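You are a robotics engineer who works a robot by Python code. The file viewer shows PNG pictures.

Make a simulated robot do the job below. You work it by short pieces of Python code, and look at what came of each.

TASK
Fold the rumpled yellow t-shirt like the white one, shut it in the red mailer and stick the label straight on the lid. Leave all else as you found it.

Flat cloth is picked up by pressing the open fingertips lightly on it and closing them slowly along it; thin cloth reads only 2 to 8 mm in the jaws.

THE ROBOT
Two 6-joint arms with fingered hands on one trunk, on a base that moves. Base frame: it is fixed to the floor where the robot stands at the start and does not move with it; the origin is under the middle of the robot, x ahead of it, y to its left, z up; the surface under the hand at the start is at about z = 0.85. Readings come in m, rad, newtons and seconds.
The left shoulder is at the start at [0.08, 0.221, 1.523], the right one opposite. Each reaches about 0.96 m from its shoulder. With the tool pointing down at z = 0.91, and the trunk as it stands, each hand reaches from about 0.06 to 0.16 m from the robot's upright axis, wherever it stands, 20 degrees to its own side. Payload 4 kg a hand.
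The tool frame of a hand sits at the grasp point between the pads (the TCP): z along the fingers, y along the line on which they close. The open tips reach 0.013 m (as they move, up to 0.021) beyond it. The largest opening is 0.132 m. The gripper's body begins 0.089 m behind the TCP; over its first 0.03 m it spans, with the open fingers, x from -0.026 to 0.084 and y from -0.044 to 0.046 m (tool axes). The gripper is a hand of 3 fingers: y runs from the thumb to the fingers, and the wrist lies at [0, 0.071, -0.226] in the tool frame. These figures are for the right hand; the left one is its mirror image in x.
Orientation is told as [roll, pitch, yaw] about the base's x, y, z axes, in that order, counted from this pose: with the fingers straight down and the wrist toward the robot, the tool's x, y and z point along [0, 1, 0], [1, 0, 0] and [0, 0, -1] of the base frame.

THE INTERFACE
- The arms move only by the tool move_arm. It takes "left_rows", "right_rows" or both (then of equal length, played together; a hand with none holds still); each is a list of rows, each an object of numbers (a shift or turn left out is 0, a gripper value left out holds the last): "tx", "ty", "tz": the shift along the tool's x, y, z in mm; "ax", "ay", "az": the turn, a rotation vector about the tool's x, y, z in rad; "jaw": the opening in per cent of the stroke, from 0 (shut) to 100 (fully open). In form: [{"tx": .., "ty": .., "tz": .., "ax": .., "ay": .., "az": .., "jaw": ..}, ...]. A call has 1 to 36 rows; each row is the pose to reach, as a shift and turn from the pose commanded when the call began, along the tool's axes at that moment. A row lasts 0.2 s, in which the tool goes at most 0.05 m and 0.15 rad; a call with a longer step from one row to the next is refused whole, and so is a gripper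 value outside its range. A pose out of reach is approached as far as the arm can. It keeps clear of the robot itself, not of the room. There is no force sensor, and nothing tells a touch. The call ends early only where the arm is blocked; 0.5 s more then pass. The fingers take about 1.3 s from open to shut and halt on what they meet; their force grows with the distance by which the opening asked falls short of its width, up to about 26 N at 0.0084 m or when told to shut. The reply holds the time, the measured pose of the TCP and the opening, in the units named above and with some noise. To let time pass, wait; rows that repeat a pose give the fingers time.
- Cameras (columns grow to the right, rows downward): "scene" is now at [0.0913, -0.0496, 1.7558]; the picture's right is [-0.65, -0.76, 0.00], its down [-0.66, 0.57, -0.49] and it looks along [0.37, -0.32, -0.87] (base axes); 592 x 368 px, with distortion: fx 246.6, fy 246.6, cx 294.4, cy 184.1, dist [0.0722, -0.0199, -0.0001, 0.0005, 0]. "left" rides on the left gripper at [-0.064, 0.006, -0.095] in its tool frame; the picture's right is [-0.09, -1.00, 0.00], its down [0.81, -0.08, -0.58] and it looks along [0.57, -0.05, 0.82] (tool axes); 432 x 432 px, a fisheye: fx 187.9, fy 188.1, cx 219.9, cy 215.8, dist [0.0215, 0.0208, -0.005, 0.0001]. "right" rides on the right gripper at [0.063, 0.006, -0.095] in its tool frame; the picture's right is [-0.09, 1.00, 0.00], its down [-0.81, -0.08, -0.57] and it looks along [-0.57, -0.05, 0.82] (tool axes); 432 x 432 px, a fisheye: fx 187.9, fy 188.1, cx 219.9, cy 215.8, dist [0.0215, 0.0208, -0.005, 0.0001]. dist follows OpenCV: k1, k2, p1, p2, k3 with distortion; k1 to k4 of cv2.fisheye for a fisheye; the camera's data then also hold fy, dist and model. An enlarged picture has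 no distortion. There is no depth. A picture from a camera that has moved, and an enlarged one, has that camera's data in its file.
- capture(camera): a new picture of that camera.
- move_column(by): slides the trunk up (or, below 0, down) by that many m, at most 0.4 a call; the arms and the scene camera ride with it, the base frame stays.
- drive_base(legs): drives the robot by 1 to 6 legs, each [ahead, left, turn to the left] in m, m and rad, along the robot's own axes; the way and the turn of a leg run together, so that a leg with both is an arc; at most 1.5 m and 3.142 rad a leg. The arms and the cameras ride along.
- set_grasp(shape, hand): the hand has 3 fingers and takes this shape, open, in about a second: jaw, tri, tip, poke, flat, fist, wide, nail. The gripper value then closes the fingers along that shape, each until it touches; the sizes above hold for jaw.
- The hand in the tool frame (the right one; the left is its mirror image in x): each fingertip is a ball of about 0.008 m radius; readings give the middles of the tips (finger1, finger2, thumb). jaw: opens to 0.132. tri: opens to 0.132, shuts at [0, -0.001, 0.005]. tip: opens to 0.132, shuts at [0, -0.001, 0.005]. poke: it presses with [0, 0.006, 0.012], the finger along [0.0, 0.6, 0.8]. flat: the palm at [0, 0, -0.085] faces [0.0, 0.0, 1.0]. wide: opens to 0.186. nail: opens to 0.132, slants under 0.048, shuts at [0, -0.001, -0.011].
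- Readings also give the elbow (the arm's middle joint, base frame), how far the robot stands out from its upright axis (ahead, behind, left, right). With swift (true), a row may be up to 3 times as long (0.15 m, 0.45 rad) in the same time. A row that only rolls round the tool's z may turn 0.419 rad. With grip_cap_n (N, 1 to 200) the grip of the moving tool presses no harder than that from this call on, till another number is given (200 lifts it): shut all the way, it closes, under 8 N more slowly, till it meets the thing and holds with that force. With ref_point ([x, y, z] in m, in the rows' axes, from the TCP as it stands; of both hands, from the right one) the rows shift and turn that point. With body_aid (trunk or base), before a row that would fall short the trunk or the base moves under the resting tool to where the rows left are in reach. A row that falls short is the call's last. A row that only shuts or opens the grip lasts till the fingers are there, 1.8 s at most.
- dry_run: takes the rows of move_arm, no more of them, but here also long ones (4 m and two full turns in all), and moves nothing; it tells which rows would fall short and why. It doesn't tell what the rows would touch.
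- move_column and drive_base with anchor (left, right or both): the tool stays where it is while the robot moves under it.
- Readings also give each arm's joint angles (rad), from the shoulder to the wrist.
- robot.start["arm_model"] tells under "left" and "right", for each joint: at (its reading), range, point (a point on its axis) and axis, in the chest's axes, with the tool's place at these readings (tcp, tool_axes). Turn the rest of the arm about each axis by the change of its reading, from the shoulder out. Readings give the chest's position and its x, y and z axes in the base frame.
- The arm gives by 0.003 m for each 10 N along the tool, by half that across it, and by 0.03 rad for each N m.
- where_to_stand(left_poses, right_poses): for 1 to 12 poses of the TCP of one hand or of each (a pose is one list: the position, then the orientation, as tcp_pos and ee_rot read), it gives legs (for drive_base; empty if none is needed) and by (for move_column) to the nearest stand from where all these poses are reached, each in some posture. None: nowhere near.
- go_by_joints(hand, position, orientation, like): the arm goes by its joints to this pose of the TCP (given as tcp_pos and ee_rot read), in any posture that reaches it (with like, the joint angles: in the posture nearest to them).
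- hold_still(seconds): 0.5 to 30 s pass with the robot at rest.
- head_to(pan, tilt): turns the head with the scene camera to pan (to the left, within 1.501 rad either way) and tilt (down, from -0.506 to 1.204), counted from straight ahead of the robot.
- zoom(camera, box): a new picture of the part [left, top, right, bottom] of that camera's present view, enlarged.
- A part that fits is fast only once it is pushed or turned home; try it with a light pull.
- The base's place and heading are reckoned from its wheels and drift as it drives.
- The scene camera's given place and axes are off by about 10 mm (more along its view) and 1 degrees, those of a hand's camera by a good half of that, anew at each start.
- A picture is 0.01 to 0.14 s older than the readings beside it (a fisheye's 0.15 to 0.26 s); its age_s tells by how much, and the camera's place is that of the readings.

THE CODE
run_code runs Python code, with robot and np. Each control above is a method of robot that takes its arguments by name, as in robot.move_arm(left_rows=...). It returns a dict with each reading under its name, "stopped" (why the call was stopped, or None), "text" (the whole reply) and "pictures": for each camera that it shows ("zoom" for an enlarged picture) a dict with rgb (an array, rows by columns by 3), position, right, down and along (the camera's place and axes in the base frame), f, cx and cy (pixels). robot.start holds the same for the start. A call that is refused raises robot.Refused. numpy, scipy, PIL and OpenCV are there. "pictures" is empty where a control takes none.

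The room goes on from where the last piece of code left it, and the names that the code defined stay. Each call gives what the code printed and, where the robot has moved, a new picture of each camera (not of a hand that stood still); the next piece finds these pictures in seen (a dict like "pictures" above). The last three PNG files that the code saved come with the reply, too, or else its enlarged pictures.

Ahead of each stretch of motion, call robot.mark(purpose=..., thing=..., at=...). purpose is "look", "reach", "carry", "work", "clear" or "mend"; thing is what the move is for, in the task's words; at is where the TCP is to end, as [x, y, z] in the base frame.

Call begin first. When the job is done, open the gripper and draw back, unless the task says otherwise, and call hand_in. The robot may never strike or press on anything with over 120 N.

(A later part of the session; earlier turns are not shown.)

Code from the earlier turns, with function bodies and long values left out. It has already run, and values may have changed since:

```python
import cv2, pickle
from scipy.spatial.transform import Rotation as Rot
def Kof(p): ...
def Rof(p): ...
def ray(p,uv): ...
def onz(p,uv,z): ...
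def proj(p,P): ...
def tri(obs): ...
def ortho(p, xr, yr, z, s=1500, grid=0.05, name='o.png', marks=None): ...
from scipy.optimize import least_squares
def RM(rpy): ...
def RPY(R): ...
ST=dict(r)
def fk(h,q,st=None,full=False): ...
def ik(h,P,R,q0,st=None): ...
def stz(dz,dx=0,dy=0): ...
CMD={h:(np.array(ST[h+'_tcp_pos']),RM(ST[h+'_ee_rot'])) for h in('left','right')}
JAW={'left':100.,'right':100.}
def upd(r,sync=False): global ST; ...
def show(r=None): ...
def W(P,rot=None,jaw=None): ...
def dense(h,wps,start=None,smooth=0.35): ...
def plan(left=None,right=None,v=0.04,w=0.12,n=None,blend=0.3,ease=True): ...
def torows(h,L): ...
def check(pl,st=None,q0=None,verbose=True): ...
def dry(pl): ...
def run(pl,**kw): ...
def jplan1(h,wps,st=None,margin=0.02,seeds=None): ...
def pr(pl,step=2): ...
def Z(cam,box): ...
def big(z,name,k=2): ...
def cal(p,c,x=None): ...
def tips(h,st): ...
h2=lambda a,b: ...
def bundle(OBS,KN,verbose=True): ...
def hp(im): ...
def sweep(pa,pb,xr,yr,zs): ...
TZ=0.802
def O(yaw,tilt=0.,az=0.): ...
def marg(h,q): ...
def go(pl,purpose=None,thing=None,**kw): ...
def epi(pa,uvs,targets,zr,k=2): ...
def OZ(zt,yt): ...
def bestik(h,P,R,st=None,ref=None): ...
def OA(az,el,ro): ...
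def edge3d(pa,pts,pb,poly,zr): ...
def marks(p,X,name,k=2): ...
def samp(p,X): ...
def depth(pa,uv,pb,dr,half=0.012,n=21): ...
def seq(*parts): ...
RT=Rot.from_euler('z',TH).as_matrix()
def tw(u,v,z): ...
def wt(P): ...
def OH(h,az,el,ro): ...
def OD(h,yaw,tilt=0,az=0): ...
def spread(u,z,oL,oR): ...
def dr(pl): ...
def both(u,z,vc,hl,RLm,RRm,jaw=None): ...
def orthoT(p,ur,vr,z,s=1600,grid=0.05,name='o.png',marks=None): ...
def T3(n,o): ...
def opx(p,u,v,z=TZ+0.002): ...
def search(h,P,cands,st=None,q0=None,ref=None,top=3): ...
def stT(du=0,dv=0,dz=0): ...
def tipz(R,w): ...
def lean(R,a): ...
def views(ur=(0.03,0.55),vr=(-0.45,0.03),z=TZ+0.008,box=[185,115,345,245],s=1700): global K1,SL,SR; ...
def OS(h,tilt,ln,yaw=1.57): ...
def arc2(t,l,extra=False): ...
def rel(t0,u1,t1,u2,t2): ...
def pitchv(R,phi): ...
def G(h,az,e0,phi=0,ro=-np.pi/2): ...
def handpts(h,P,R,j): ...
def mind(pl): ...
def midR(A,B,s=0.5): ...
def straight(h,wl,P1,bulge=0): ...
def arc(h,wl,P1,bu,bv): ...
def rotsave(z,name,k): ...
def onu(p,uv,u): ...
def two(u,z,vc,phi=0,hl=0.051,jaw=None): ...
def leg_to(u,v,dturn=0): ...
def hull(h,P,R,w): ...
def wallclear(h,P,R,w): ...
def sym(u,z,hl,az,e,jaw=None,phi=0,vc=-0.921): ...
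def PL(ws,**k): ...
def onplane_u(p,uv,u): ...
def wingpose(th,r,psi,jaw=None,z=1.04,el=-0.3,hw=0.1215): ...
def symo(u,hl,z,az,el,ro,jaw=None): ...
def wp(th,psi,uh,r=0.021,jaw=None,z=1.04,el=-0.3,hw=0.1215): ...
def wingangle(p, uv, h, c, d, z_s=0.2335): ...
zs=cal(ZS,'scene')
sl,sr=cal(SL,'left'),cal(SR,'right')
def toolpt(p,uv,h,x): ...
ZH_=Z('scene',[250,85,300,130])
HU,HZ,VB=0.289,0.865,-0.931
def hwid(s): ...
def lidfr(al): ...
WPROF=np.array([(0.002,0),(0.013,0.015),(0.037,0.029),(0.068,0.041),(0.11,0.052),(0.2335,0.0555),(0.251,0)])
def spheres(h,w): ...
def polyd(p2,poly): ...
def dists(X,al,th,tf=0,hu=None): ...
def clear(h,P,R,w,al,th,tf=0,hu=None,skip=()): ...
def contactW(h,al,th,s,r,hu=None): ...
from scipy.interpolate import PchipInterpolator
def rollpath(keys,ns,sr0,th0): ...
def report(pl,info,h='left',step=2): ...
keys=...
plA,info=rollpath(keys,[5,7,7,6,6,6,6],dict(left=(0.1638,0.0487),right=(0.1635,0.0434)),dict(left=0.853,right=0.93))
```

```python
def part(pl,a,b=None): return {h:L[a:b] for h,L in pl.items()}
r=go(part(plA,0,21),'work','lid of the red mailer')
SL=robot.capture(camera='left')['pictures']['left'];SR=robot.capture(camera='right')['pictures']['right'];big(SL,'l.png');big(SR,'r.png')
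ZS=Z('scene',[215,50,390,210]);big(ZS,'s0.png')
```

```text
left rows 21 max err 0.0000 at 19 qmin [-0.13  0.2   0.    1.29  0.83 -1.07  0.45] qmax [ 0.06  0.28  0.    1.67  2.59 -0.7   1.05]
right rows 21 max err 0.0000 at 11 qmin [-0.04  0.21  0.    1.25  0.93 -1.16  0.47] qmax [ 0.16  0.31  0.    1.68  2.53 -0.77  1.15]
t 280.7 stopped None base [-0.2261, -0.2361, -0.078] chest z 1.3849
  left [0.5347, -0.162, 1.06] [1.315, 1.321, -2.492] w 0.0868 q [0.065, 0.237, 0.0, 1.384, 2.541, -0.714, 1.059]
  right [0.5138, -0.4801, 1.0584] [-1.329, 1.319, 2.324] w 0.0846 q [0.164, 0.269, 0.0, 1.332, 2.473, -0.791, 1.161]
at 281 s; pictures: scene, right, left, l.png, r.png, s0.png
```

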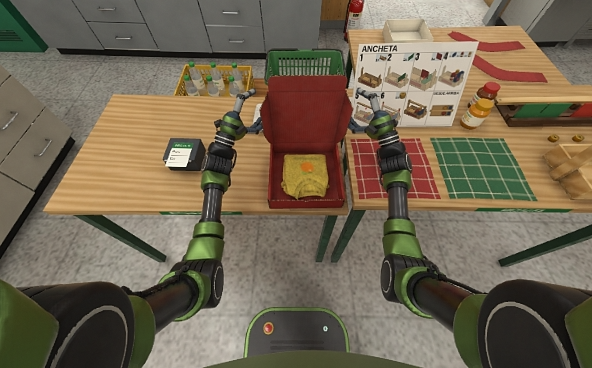

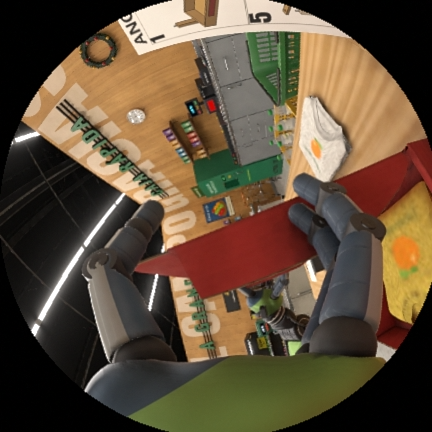

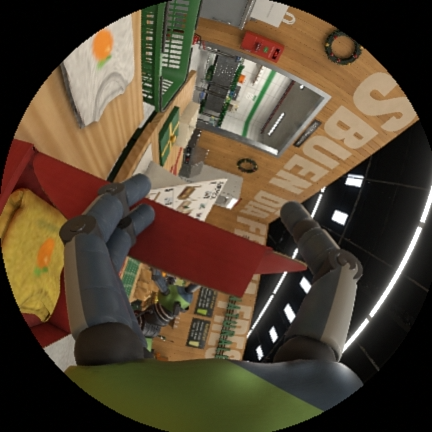

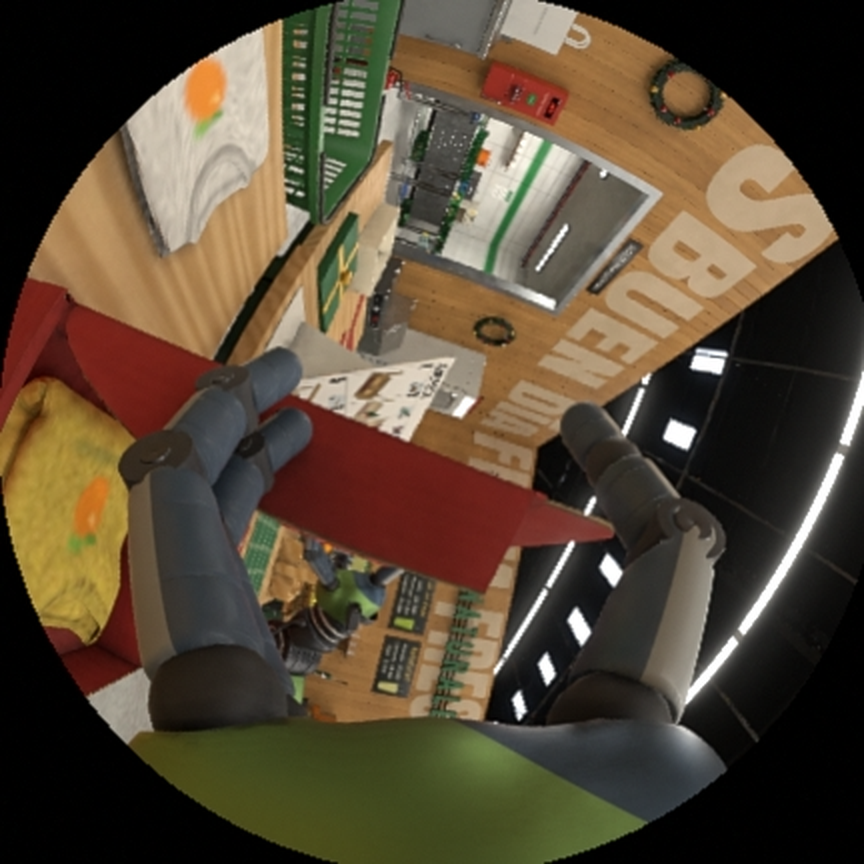

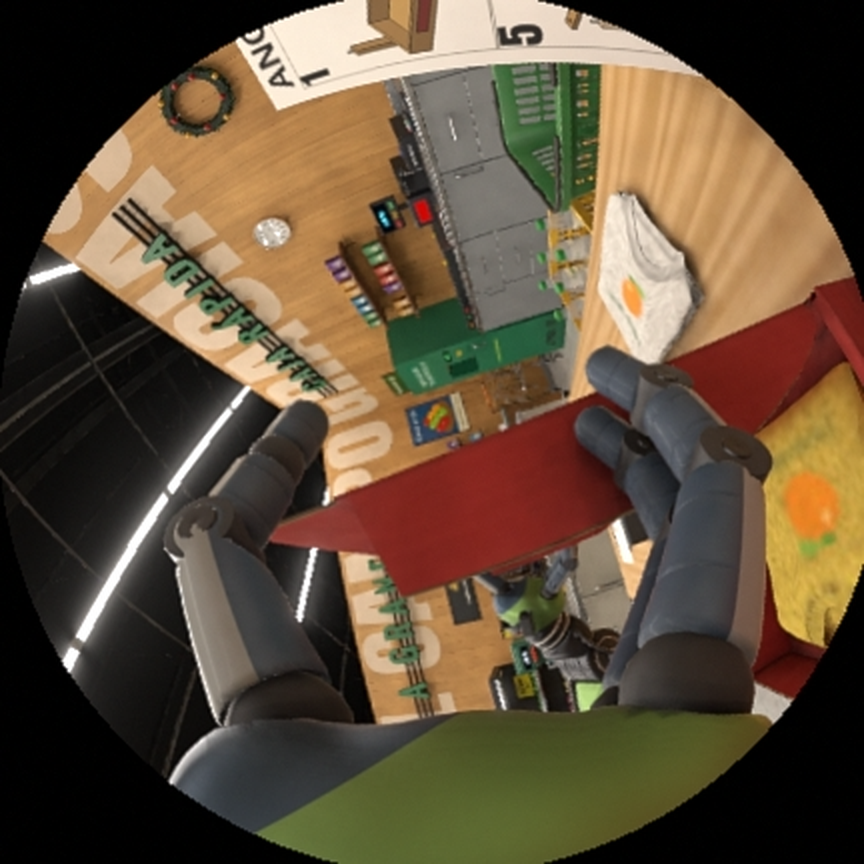

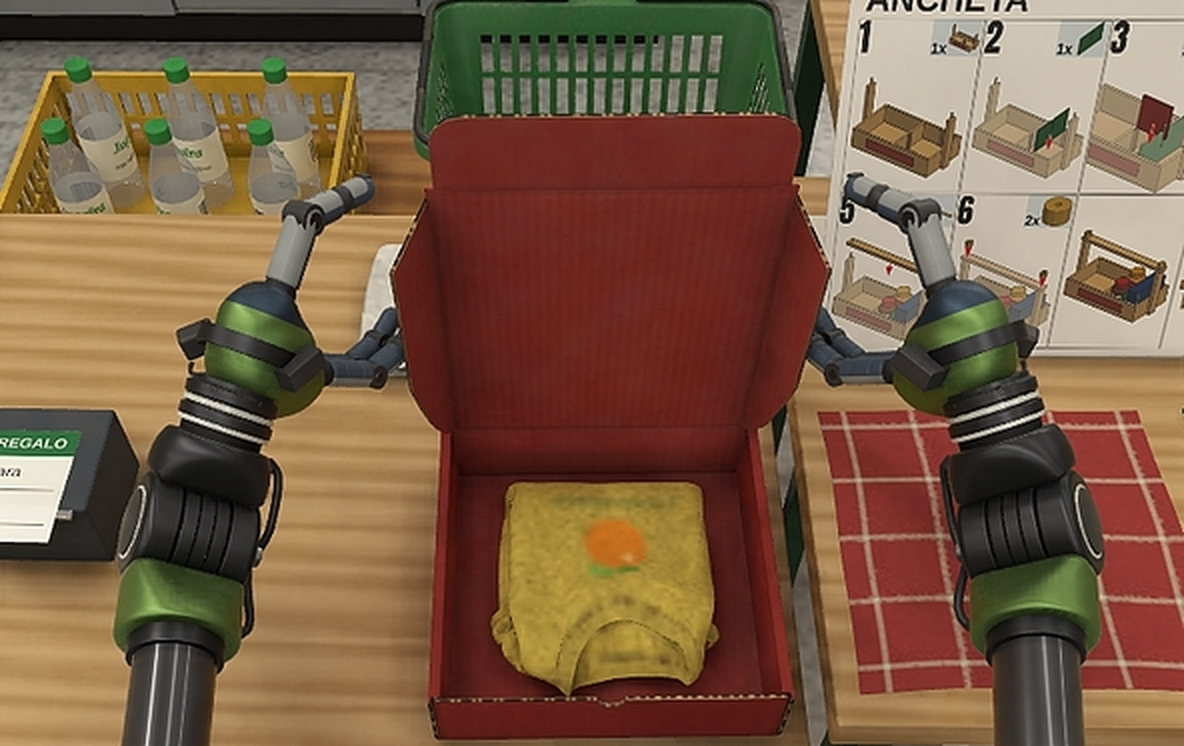

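```python
zs=cal(ZS,'scene');sl,sr=cal(SL,'left'),cal(SR,'right')
c=T3('lidTL',[(zs,h2(426,186)),(sl,h2(540,494))]);d=T3('lidTR',[(zs,h2(796,186)),(sr,h2(330,503))])
a=T3('wingL top',[(zs,h2(391,272)),(sl,h2(486,592))]);b=T3('wingR top',[(zs,h2(831,272)),(sr,h2(403,597))])
T3('wall FL',[(zs,h2(441,432)),(sl,h2(66,288))]);T3('wall FR',[(zs,h2(759,431)),(sr,h2(815,290))])
ZF=Z('scene',[250,130,365,225]);big(ZF,'a1.png');zf=cal(ZF,'scene')
for n,uv,z in(('NL top',(428,697),0.865),('NR top',(795,697),0.865),('NL bot',(437,737),TZ),('NR bot',(784,737),TZ),('hinge',(600,428),0.865)): print(n,wt(np.ravel(onz(zs,h2(*uv),z))).round(4))
for h in('left','right'): print(wt(np.array(ST[h+'_tcp_pos'])+np.array(ST[h+'_fingertips'])@RM(ST[h+'_ee_rot']).T).round(4))
print(info['left'][20],contactW('left',*info['left'][20][:4])[0].round(4),contactW('right',*info['right'][20][:4])[0].round(4))
```

```text
lidTL [ 0.2547 -0.8136  1.122 ] [0.0021 0.0021]
lidTR [ 0.2538 -1.0571  1.1252] [0.0015 0.0015]
wingL top [ 0.2056 -0.7898  1.0944] [0.0006 0.0006]
wingR top [ 0.2085 -1.0804  1.0924] [0.0011 0.0011]
wall FL [ 0.2718 -0.7973  0.8619] [0.0007 0.0007]
wall FR [ 0.2741 -1.0679  0.8645] [0.0042 0.0042]
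NL top [ 0.0115 -0.8027  0.865 ]
NR top [ 0.0117 -1.0734  0.865 ]
NL bot [ 0.0098 -0.8034  0.802 ]
NR bot [ 0.0101 -1.075   0.802 ]
hinge [ 0.2723 -0.9335  0.865 ]
[[ 0.253  -0.7746  1.0072]
 [ 0.2407 -0.7939  1.014 ]
 [ 0.2654 -0.7667  1.1111]]
[[ 0.2577 -1.0895  1.0057]
 [ 0.2451 -1.0714  1.0135]
 [ 0.2698 -1.0984  1.109 ]]
(np.float64(0.07536654582601438), np.float64(1.372238753719587), np.float64(0.15073825779047134), np.float64(0.03949036648111054), np.float64(0.08682379349046015)) [ 0.2409 -0.7921  1.0125] [ 0.2455 -1.069   1.0125]
at 281 s; pictures: a1.png
```

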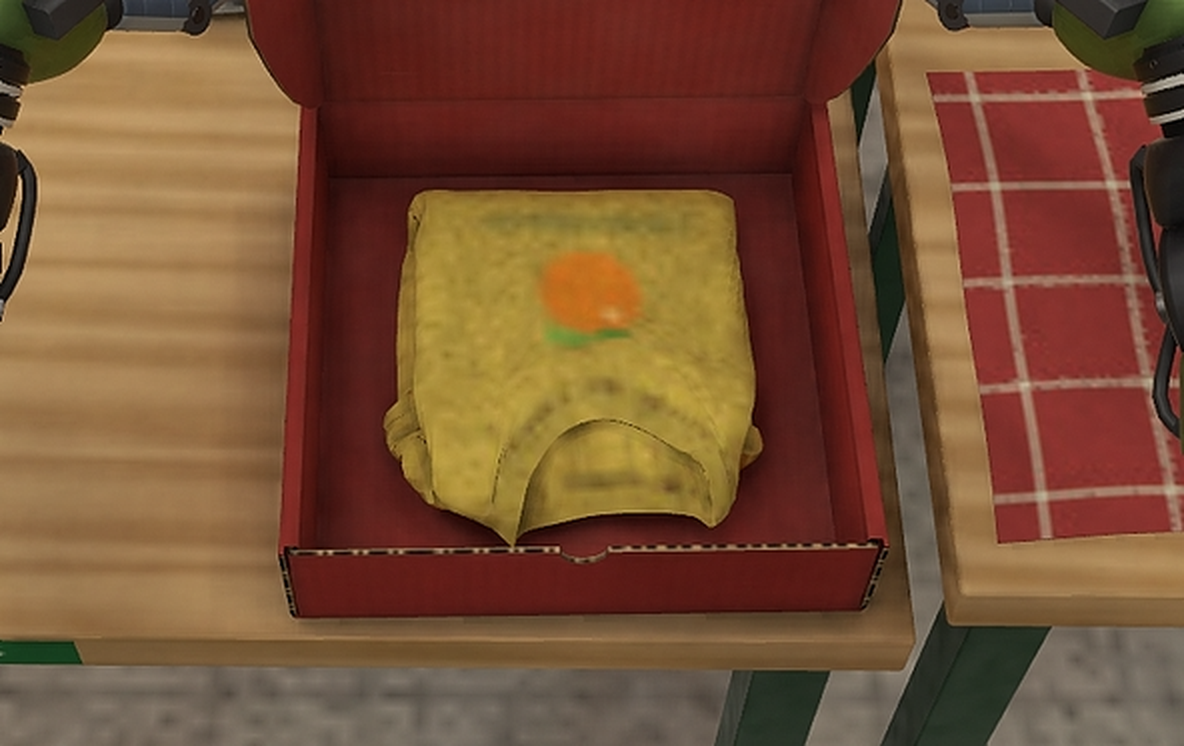

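```python
ZL=Z('left',[5,120,75,200]);big(ZL,'l.png');ZR=Z('right',[360,120,430,200]);big(ZR,'r.png')
ZF=Z('scene',[258,128,300,156]);big(ZF,'a1.png')
```

```text
at 281 s; pictures: l.png, r.png, a1.png
```

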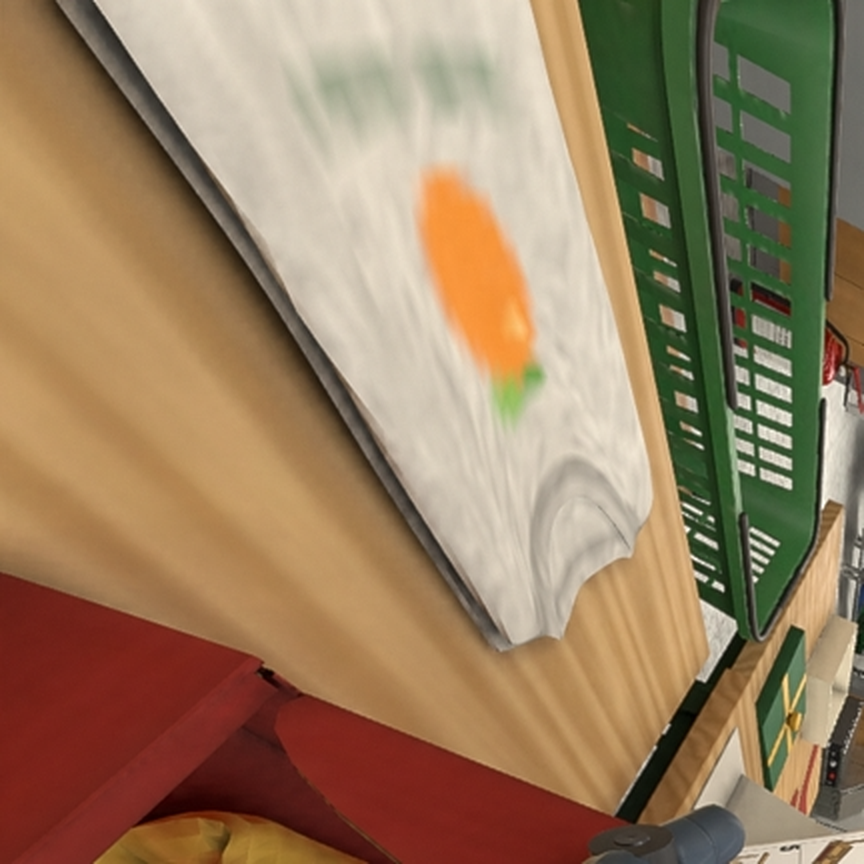

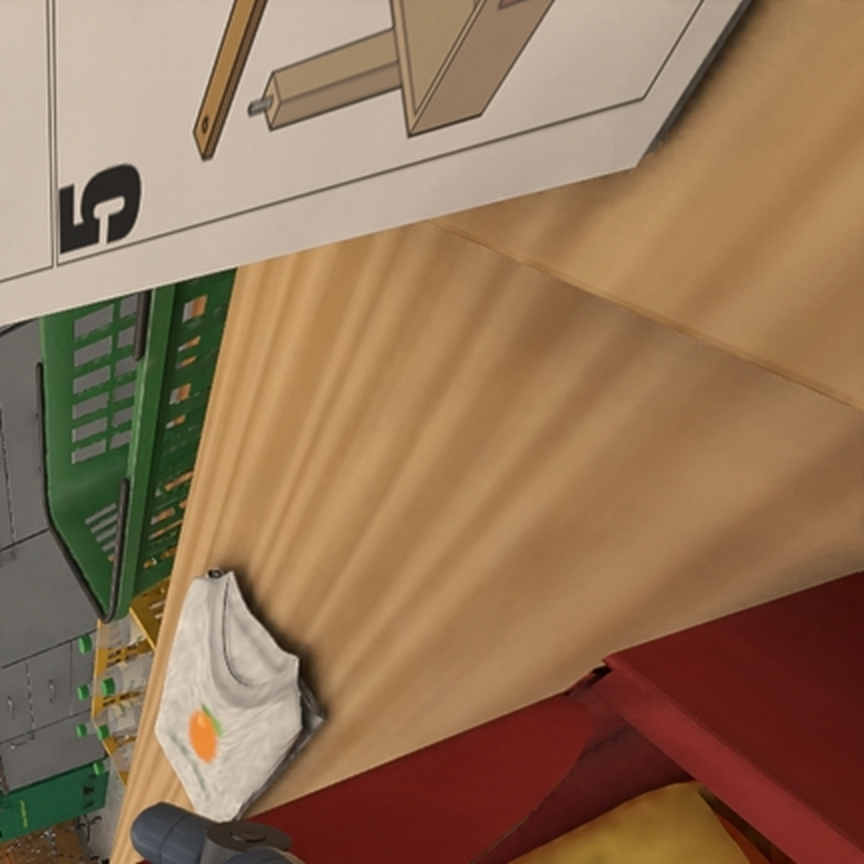

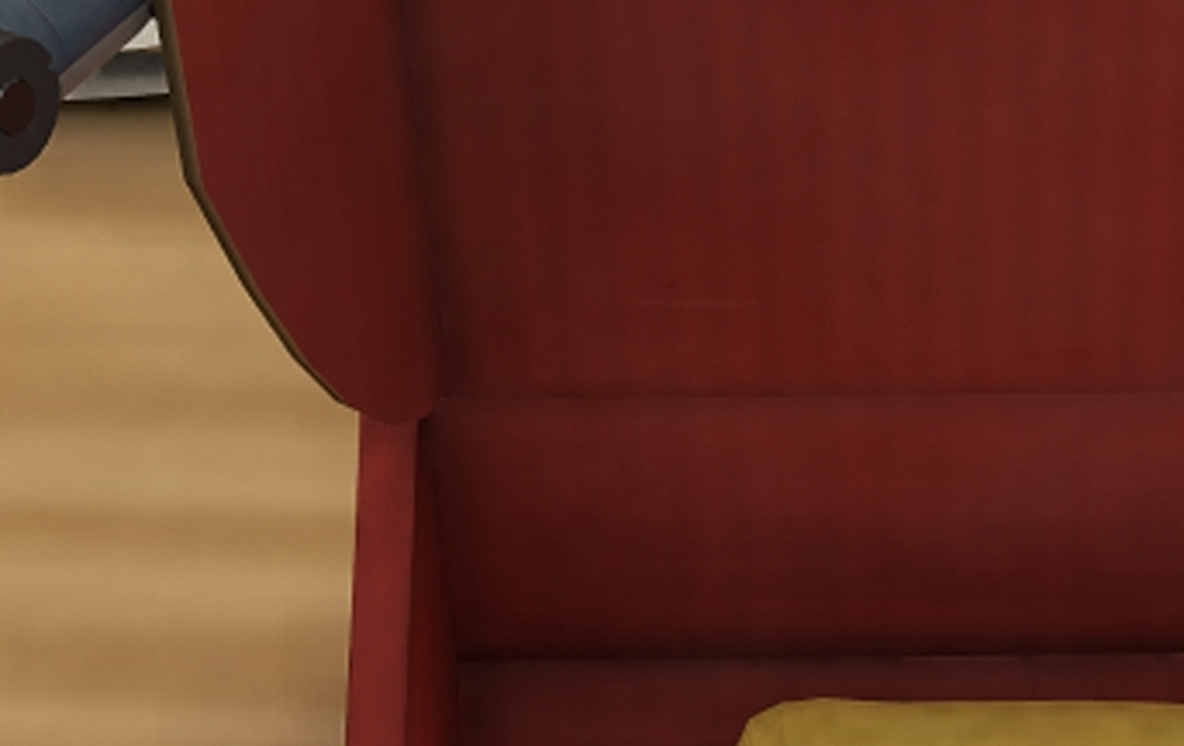

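```python
HU=0.273
def nowc(h,al):
    w=JAW[h]*0.00132;X=wt(CMD[h][0]+CMD[h][1]@spheres(h,w)[0][1])
    return least_squares(lambda x:contactW(h,al,*x)[0]-X,[1.1,0.15,0.03]).x
def angles(R):
    f=least_squares(lambda x:(OH('left',*x)-R).ravel(),[0.6,-0.2,1.7]);return f.x
def rollpath2(keys,ns,al0,slip):
    tk=np.r_[0,np.cumsum(ns)];out={};info={};fs=PchipInterpolator(tk,np.array(slip,float))
    for h in('left','right'):
        th,s,r=nowc(h,al0);K=np.array([[*angles(CMD['left'][1]),JAW[h]*0.00132,al0,th]]+list(keys),float);f=PchipInterpolator(tk,K);L=[];I=[];prev=None
        for t in range(tk[-1]+1):
            az,el,ro,w,al,th=f(t);R=OH(h,az,el,ro);c,n=lidfr(al);_,nw,dw=contactW(h,al,th,s,r)
            B=np.array([c,dw,np.cross(c,dw)]);Rrel=B@RT.T@R
            if prev is not None:
                om=B.T@Rot.from_matrix(Rrel@prev.T).as_rotvec();dl=np.cross(om,0.008*nw);s+=dl@c;r+=dl@dw
            prev=Rrel;ds,dr_=fs(t);X=contactW(h,al,th,s+ds,r+dr_)[0];P=tw(*X)-R@spheres(h,w)[0][1]
            if t: L.append((P,R,float(w/0.00132)));I.append((al,th,s+ds,r+dr_,w))
        out[h]=L;info[h]=I
    return out,info
print(nowc('left',0.072),nowc('right',0.072),angles(CMD['left'][1]))
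plB,info=rollpath2([(0.6,-0.14,1.85,0.084,0.1,1.55),(0.62,-0.33,1.9,0.07,0.36,1.66)],[5,8],0.072,[(0,0),(-0.004,0),(-0.013,0.002)])
report(plB,info);report(plB,info,'right',4);check(plB);print(dr(plB))
```

```text
[1.252  0.1495 0.0257] [1.2254 0.1491 0.0213] [ 0.5948 -0.06    1.8176]
1 al 4 th 80 s 0.148 r 0.024 thumb s 0.241 n 0.013 l 0.162 [(0.0015, 'fin', 'wing'), (0.016, 'fin0', 'lid'), (0.021, 'fcam0', 'wing')]
3 al 5 th 87 s 0.146 r 0.024 thumb s 0.236 n 0.017 l 0.158 [(0.0023, 'fin', 'wing'), (0.0153, 'fin0', 'lid'), (0.0199, 'fcam0', 'wing')]
5 al 6 th 90 s 0.145 r 0.023 thumb s 0.231 n 0.021 l 0.156 [(0.0027, 'fin', 'wing'), (0.015, 'fin0', 'lid'), (0.0193, 'fcam0', 'wing')]
7 al 9 th 92 s 0.143 r 0.023 thumb s 0.222 n 0.027 l 0.153 [(0.003, 'fin', 'wing'), (0.015, 'fin0', 'lid'), (0.0189, 'fcam0', 'wing')]
9 al 13 th 94 s 0.141 r 0.023 thumb s 0.212 n 0.033 l 0.151 [(0.0032, 'fin', 'wing'), (0.0153, 'fin0', 'lid'), (0.0187, 'fcam0', 'wing')]
11 al 18 th 95 s 0.138 r 0.024 thumb s 0.198 n 0.039 l 0.148 [(0.0033, 'fin', 'wing'), (0.0158, 'fin0', 'lid'), (0.0187, 'fcam0', 'wing')]
12 al 21 th 95 s 0.137 r 0.024 thumb s 0.191 n 0.041 l 0.147 [(0.0033, 'fin', 'wing'), (0.0161, 'fin0', 'lid'), (0.0188, 'fcam0', 'wing')]
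3 al 5 th 87 s 0.146 r 0.019 thumb s 0.236 n 0.021 l 0.158 [(0.0023, 'fin', 'wing'), (0.011, 'fin0', 'lid'), (0.0174, 'fin', 'lid')]
7 al 9 th 92 s 0.142 r 0.018 thumb s 0.222 n 0.032 l 0.153 [(0.003, 'fin', 'wing'), (0.0107, 'fin0', 'lid'), (0.0171, 'fin', 'lid')]
11 al 18 th 95 s 0.138 r 0.019 thumb s 0.198 n 0.044 l 0.148 [(0.0033, 'fin', 'wing'), (0.0115, 'fin0', 'lid'), (0.0177, 'fin', 'lid')]
12 al 21 th 95 s 0.137 r 0.020 thumb s 0.190 n 0.046 l 0.147 [(0.0033, 'fin', 'wing'), (0.0118, 'fin0', 'lid'), (0.0179, 'fin', 'lid')]
left rows 13 max err 0.0000 at 0 qmin [ 0.04  0.15  0.    1.37  2.03 -0.7   1.06] qmax [ 0.06  0.25  0.    1.57  2.54 -0.47  1.55]
right rows 13 max err 0.0000 at 12 qmin [ 0.15  0.17  0.    1.33  1.98 -0.77  1.16] qmax [ 0.16  0.27  0.    1.54  2.47 -0.57  1.63]
every row is in reach
left
at 281 s; pictures: scene
```

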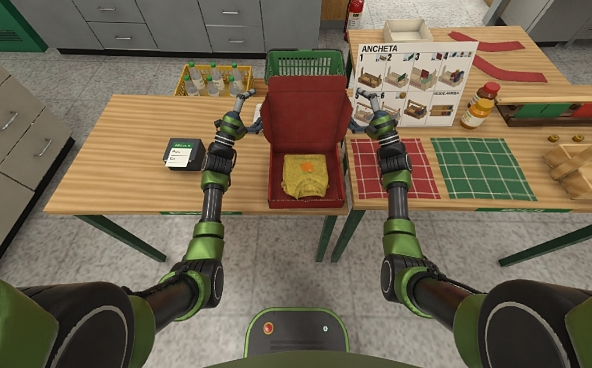

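```python
plB,info=rollpath2([(0.6,-0.14,1.85,0.084,0.09,1.65),(0.62,-0.33,1.9,0.07,0.33,1.76)],[5,8],0.072,[(0,0),(-0.005,0),(-0.014,0.003)])
r=go(plB,'work','lid of the red mailer')
SL=robot.capture(camera='left')['pictures']['left'];SR=robot.capture(camera='right')['pictures']['right'];big(SL,'l.png');big(SR,'r.png')
ZS=Z('scene',[225,70,385,220]);big(ZS,'s0.png')
```

```text
left rows 13 max err 0.0000 at 0 qmin [ 0.04  0.15  0.    1.37  2.03 -0.7   1.06] qmax [ 0.06  0.25  0.    1.56  2.54 -0.46  1.54]
right rows 13 max err 0.0000 at 12 qmin [ 0.14  0.18  0.    1.33  1.98 -0.77  1.16] qmax [ 0.15  0.27  0.    1.53  2.47 -0.56  1.62]
t 284.8 stopped None base [-0.2261, -0.2362, -0.078] chest z 1.3836
  left [0.5046, -0.172, 1.0243] [0.745, 1.114, -3.04] w 0.0706 q [0.045, 0.147, 0.0, 1.58, 2.014, -0.468, 1.559]
  right [0.4862, -0.4646, 1.0234] [-0.746, 1.109, 2.879] w 0.0711 q [0.154, 0.171, 0.0, 1.55, 1.958, -0.564, 1.644]
at 285 s; pictures: scene, right, left, l.png, r.png, s0.png
```

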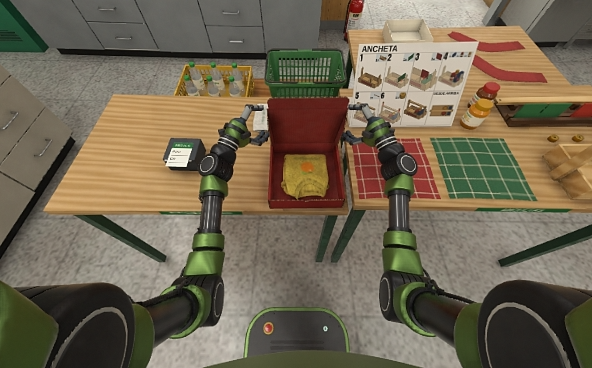

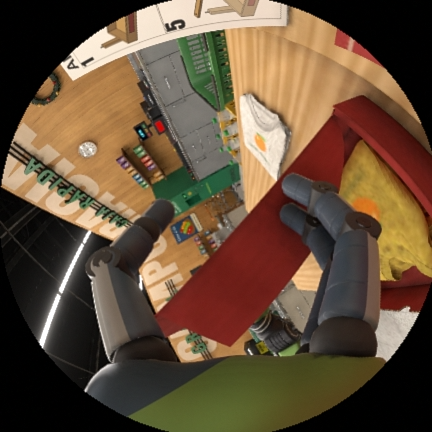

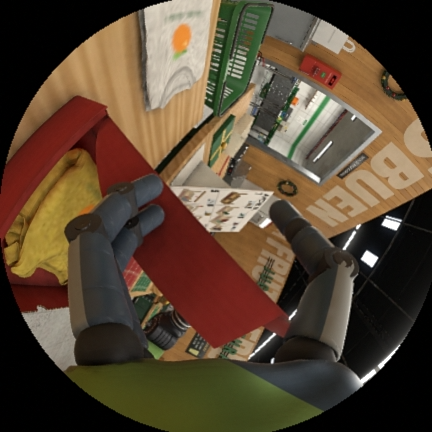

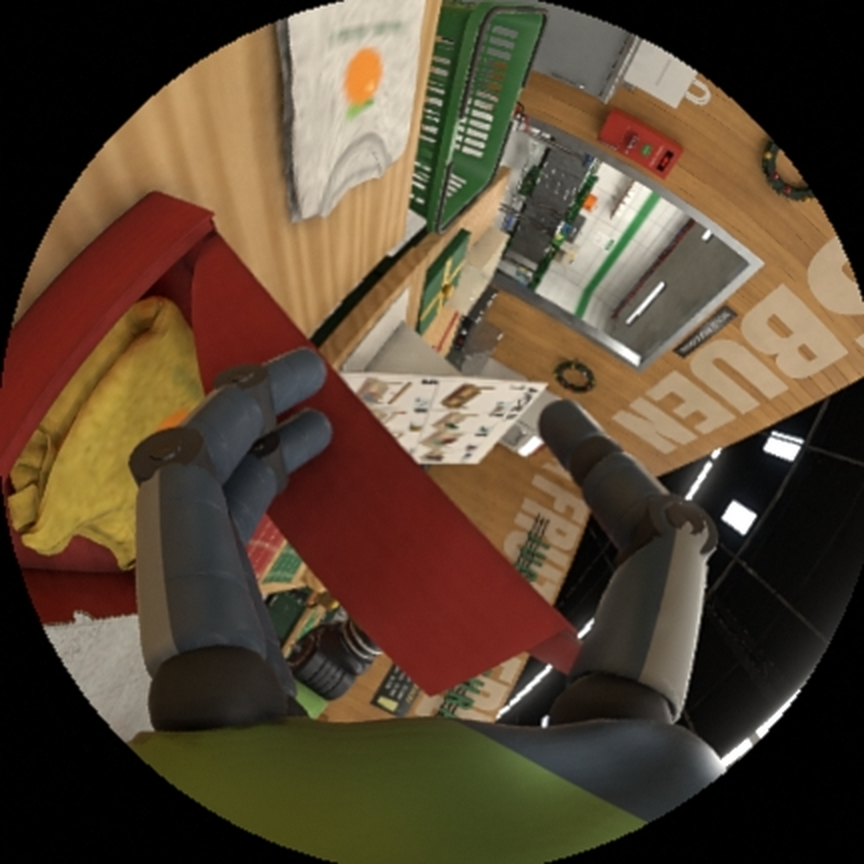

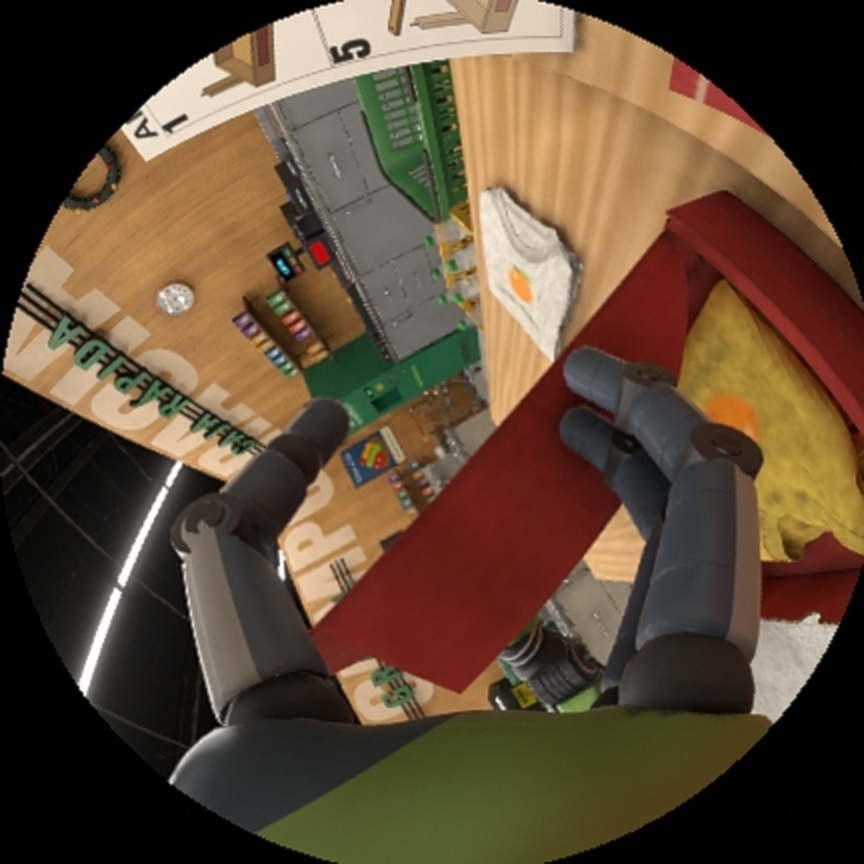

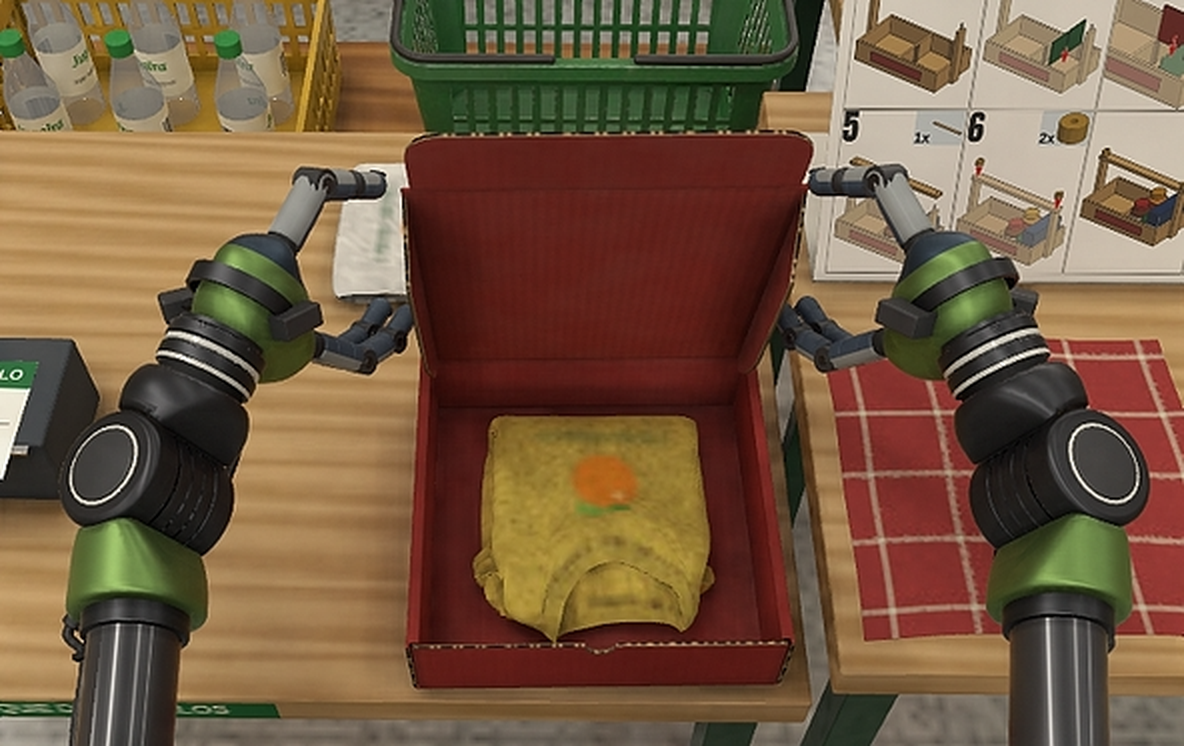

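```python
zs=cal(ZS,'scene');sl,sr=cal(SL,'left'),cal(SR,'right')
c=T3('lidTL',[(zs,h2(402,190)),(sl,h2(553,606))]);d=T3('lidTR',[(zs,h2(810,186)),(sr,h2(325,617))])
a=T3('wingL top',[(zs,h2(406,290)),(sl,h2(430,695))]);b=T3('wingR top',[(zs,h2(793,284)),(sr,h2(460,693))])
T3('wall FL',[(zs,h2(424,362)),(sl,h2(213,212))]);T3('wall FR',[(zs,h2(756,362)),(sr,h2(668,214))])
for n,uv,z in(('NL top',(406,645),0.865),('NR top',(795,641),0.865),('NL bot',(415,687),TZ),('NR bot',(783,683),TZ),('hinge',(600,359),0.865)): print(n,wt(np.ravel(onz(zs,h2(*uv),z))).round(4))
for h in('left','right'): print(wt(np.array(ST[h+'_tcp_pos'])+np.array(ST[h+'_fingertips'])@RM(ST[h+'_ee_rot']).T).round(4))
print(np.degrees(np.arctan2(HU-(c[0]+d[0])/2,(c[2]+d[2])/2-HZ)))
```

```text
lidTL [ 0.1971 -0.8142  1.1   ] [0.0038 0.0038]
lidTR [ 0.1995 -1.0615  1.1011] [0.0026 0.0026]
wingL top [ 0.1452 -0.8153  1.0707] [0.001 0.001]
wingR top [ 0.1518 -1.0527  1.07  ] [0.0003 0.0003]
wall FL [ 0.2731 -0.7999  0.8592] [0.0006 0.0006]
wall FR [ 0.2749 -1.0679  0.8626] [0.0038 0.0038]
NL top [ 0.0103 -0.8027  0.865 ]
NR top [ 0.0136 -1.0733  0.865 ]
NL bot [ 0.0089 -0.803   0.802 ]
NR bot [ 0.0125 -1.0747  0.802 ]
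hinge [ 0.2715 -0.9427  0.865 ]
[[ 0.2145 -0.782   0.9801]
 [ 0.2031 -0.8021  0.9874]
 [ 0.246  -0.7839  1.0627]]
[[ 0.2173 -1.0826  0.9792]
 [ 0.2081 -1.0614  0.9853]
 [ 0.2502 -1.0806  1.0631]]
17.599335862653486
at 285 s; pictures: none, as the robot has not moved
```

```python
print(nowc('left',0.31),nowc('right',0.31))
plC,info=rollpath2([(0.65,-0.48,1.72,0.052,0.62,1.78),(0.7,-0.62,1.38,0.032,0.94,1.78),(0.7,-0.70,1.12,0.022,1.255,1.76)],[7,7,8],0.31,[(0,0),(-0.005,0.003),(-0.006,0.007),(-0.006,0.009)])
report(plC,info);report(plC,info,'right',4);check(plC);print(dr(plC))
print(clear('left',*plC['left'][-1][:2],0.022,1.255,1.76)[:12])
```

```text
[1.7417 0.1361 0.0273] [1.7379 0.1358 0.0227]
1 al 23 th 101 s 0.135 r 0.028 thumb s 0.182 n 0.037 l 0.139 [(0.0039, 'fin', 'wing'), (0.0179, 'fcam0', 'wing'), (0.0195, 'fin0', 'lid')]
3 al 28 th 101 s 0.134 r 0.028 thumb s 0.172 n 0.037 l 0.133 [(0.0041, 'fin', 'wing'), (0.0178, 'fcam0', 'wing'), (0.0198, 'fin0', 'lid')]
5 al 33 th 102 s 0.133 r 0.028 thumb s 0.162 n 0.036 l 0.128 [(0.0043, 'fin', 'wing'), (0.0175, 'fcam0', 'wing'), (0.0202, 'fin0', 'lid')]
7 al 38 th 102 s 0.133 r 0.029 thumb s 0.154 n 0.033 l 0.122 [(0.0044, 'fin', 'wing'), (0.017, 'fcam0', 'wing'), (0.0204, 'fcam0', 'lid')]
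9 al 43 th 102 s 0.133 r 0.029 thumb s 0.147 n 0.027 l 0.117 [(0.0047, 'fin', 'wing'), (0.0159, 'fcam0', 'wing'), (0.0177, 'th0', 'lid')]
11 al 49 th 102 s 0.133 r 0.029 thumb s 0.142 n 0.021 l 0.112 [(0.0049, 'fin', 'wing'), (0.0114, 'th0', 'lid'), (0.0133, 'th', 'lid')]
13 al 54 th 102 s 0.133 r 0.029 thumb s 0.137 n 0.016 l 0.109 [(0.0051, 'fin', 'wing'), (0.0062, 'th0', 'lid'), (0.0089, 'th', 'lid')]
15 al 59 th 102 s 0.133 r 0.029 thumb s 0.134 n 0.012 l 0.108 [(0.0022, 'th0', 'lid'), (0.0051, 'fin', 'wing'), (0.0055, 'th', 'lid')]
17 al 63 th 102 s 0.133 r 0.030 thumb s 0.131 n 0.008 l 0.107 [(-0.0015, 'th0', 'lid'), (0.0024, 'th', 'lid'), (0.0052, 'fin', 'wing')]
19 al 68 th 101 s 0.133 r 0.030 thumb s 0.129 n 0.005 l 0.106 [(-0.0045, 'th0', 'lid'), (-0.0002, 'th', 'lid'), (0.0052, 'fin', 'wing')]
21 al 72 th 101 s 0.133 r 0.029 thumb s 0.127 n 0.003 l 0.105 [(-0.0067, 'th0', 'lid'), (-0.0019, 'th', 'lid'), (0.004, 'fin0', 'box')]
3 al 28 th 101 s 0.133 r 0.023 thumb s 0.171 n 0.042 l 0.134 [(0.0041, 'fin', 'wing'), (0.0155, 'fin0', 'lid'), (0.0178, 'fcam0', 'wing')]
7 al 38 th 102 s 0.132 r 0.024 thumb s 0.154 n 0.037 l 0.123 [(0.0044, 'fin', 'wing'), (0.0161, 'fin0', 'lid'), (0.017, 'fcam0', 'wing')]
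11 al 49 th 102 s 0.132 r 0.025 thumb s 0.141 n 0.025 l 0.113 [(0.0049, 'fin', 'wing'), (0.0143, 'fcam0', 'wing'), (0.015, 'fcam0', 'lid')]
15 al 59 th 102 s 0.132 r 0.025 thumb s 0.134 n 0.016 l 0.109 [(0.0051, 'fin', 'wing'), (0.0067, 'th0', 'lid'), (0.0101, 'th', 'lid')]
19 al 68 th 101 s 0.132 r 0.025 thumb s 0.129 n 0.009 l 0.107 [(-0.0, 'th0', 'lid'), (0.0043, 'th', 'lid'), (0.0052, 'fin', 'wing')]
21 al 72 th 101 s 0.132 r 0.025 thumb s 0.127 n 0.007 l 0.106 [(-0.0022, 'th0', 'lid'), (0.0026, 'th', 'lid'), (0.0052, 'fin', 'wing')]
left rows 22 max err 0.0000 at 8 qmin [ 0.04  0.09  0.    1.5   1.49 -1.08  1.31] qmax [ 0.09  0.15  0.    1.62  1.98 -0.47  1.66]
right rows 22 max err 0.0000 at 12 qmin [ 0.15  0.12  0.    1.48  1.5  -1.19  1.31] qmax [ 0.2   0.17  0.    1.6   1.93 -0.57  1.7 ]
every row is in reach
left 
[(-0.0067, 'th0', 'lid'), (-0.0019, 'th', 'lid'), (0.0, 'fin0', 'wing'), (0.0037, 'th', 'lid'), (0.004, 'fin0', 'box'), (0.005, 'fin', 'box'), (0.0052, 'fin', 'wing'), (0.0072, 'fin', 'box'), (0.0078, 'th', 'wing'), (0.0079, 'th0', 'wing'), (0.0089, 'fcam0', 'wing'), (0.0093, 'th', 'lid')]
at 285 s; pictures: scene
```

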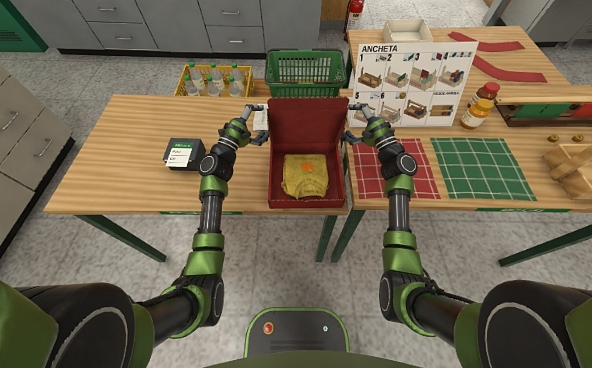

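```python
plC,info=rollpath2([(0.65,-0.48,1.72,0.052,0.62,1.78),(0.7,-0.62,1.38,0.032,0.94,1.78),(0.7,-0.70,1.14,0.025,1.23,1.76)],[7,7,8],0.31,[(0,0),(-0.005,0.002),(-0.006,0.003),(-0.006,0.004)])
report(plC,info,'left',11);report(plC,info,'right',11)
r=go(plC,'work','lid of the red mailer')
SL=robot.capture(camera='left')['pictures']['left'];SR=robot.capture(camera='right')['pictures']['right'];big(SL,'l.png');big(SR,'r.png')
ZS=Z('scene',[235,120,375,220]);big(ZS,'s0.png')
```

```text
10 al 46 th 102 s 0.133 r 0.026 thumb s 0.144 n 0.026 l 0.115 [(0.0048, 'fin', 'wing'), (0.0151, 'fcam0', 'wing'), (0.0167, 'fcam0', 'lid')]
21 al 70 th 101 s 0.133 r 0.025 thumb s 0.128 n 0.010 l 0.105 [(0.0006, 'th0', 'lid'), (0.0051, 'fin', 'wing'), (0.0052, 'th', 'lid')]
10 al 46 th 102 s 0.132 r 0.022 thumb s 0.144 n 0.031 l 0.116 [(0.0048, 'fin', 'wing'), (0.0139, 'fin0', 'lid'), (0.015, 'fcam0', 'lid')]
21 al 70 th 101 s 0.132 r 0.020 thumb s 0.127 n 0.015 l 0.106 [(0.0051, 'fin', 'wing'), (0.0052, 'th0', 'lid'), (0.0087, 'fcam0', 'lid')]
left rows 22 max err 0.0000 at 1 qmin [ 0.04  0.1   0.    1.52  1.48 -1.06  1.35] qmax [ 0.09  0.15  0.    1.62  1.98 -0.47  1.67]
right rows 22 max err 0.0000 at 8 qmin [ 0.15  0.12  0.    1.5   1.49 -1.18  1.35] qmax [ 0.2   0.17  0.    1.6   1.93 -0.57  1.7 ]
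t 290.2 stopped None base [-0.2262, -0.2361, -0.078] chest z 1.3836
  left [0.4284, -0.1904, 0.9075] [-0.457, 0.764, 1.743] w 0.0266 q [0.089, 0.106, 0.0, 1.546, 1.466, -1.068, 1.367]
  right [0.4121, -0.4362, 0.909] [0.461, 0.768, -1.901] w 0.0262 q [0.202, 0.131, 0.0, 1.52, 1.487, -1.18, 1.349]
at 290 s; pictures: scene, right, left, l.png, r.png, s0.png
```

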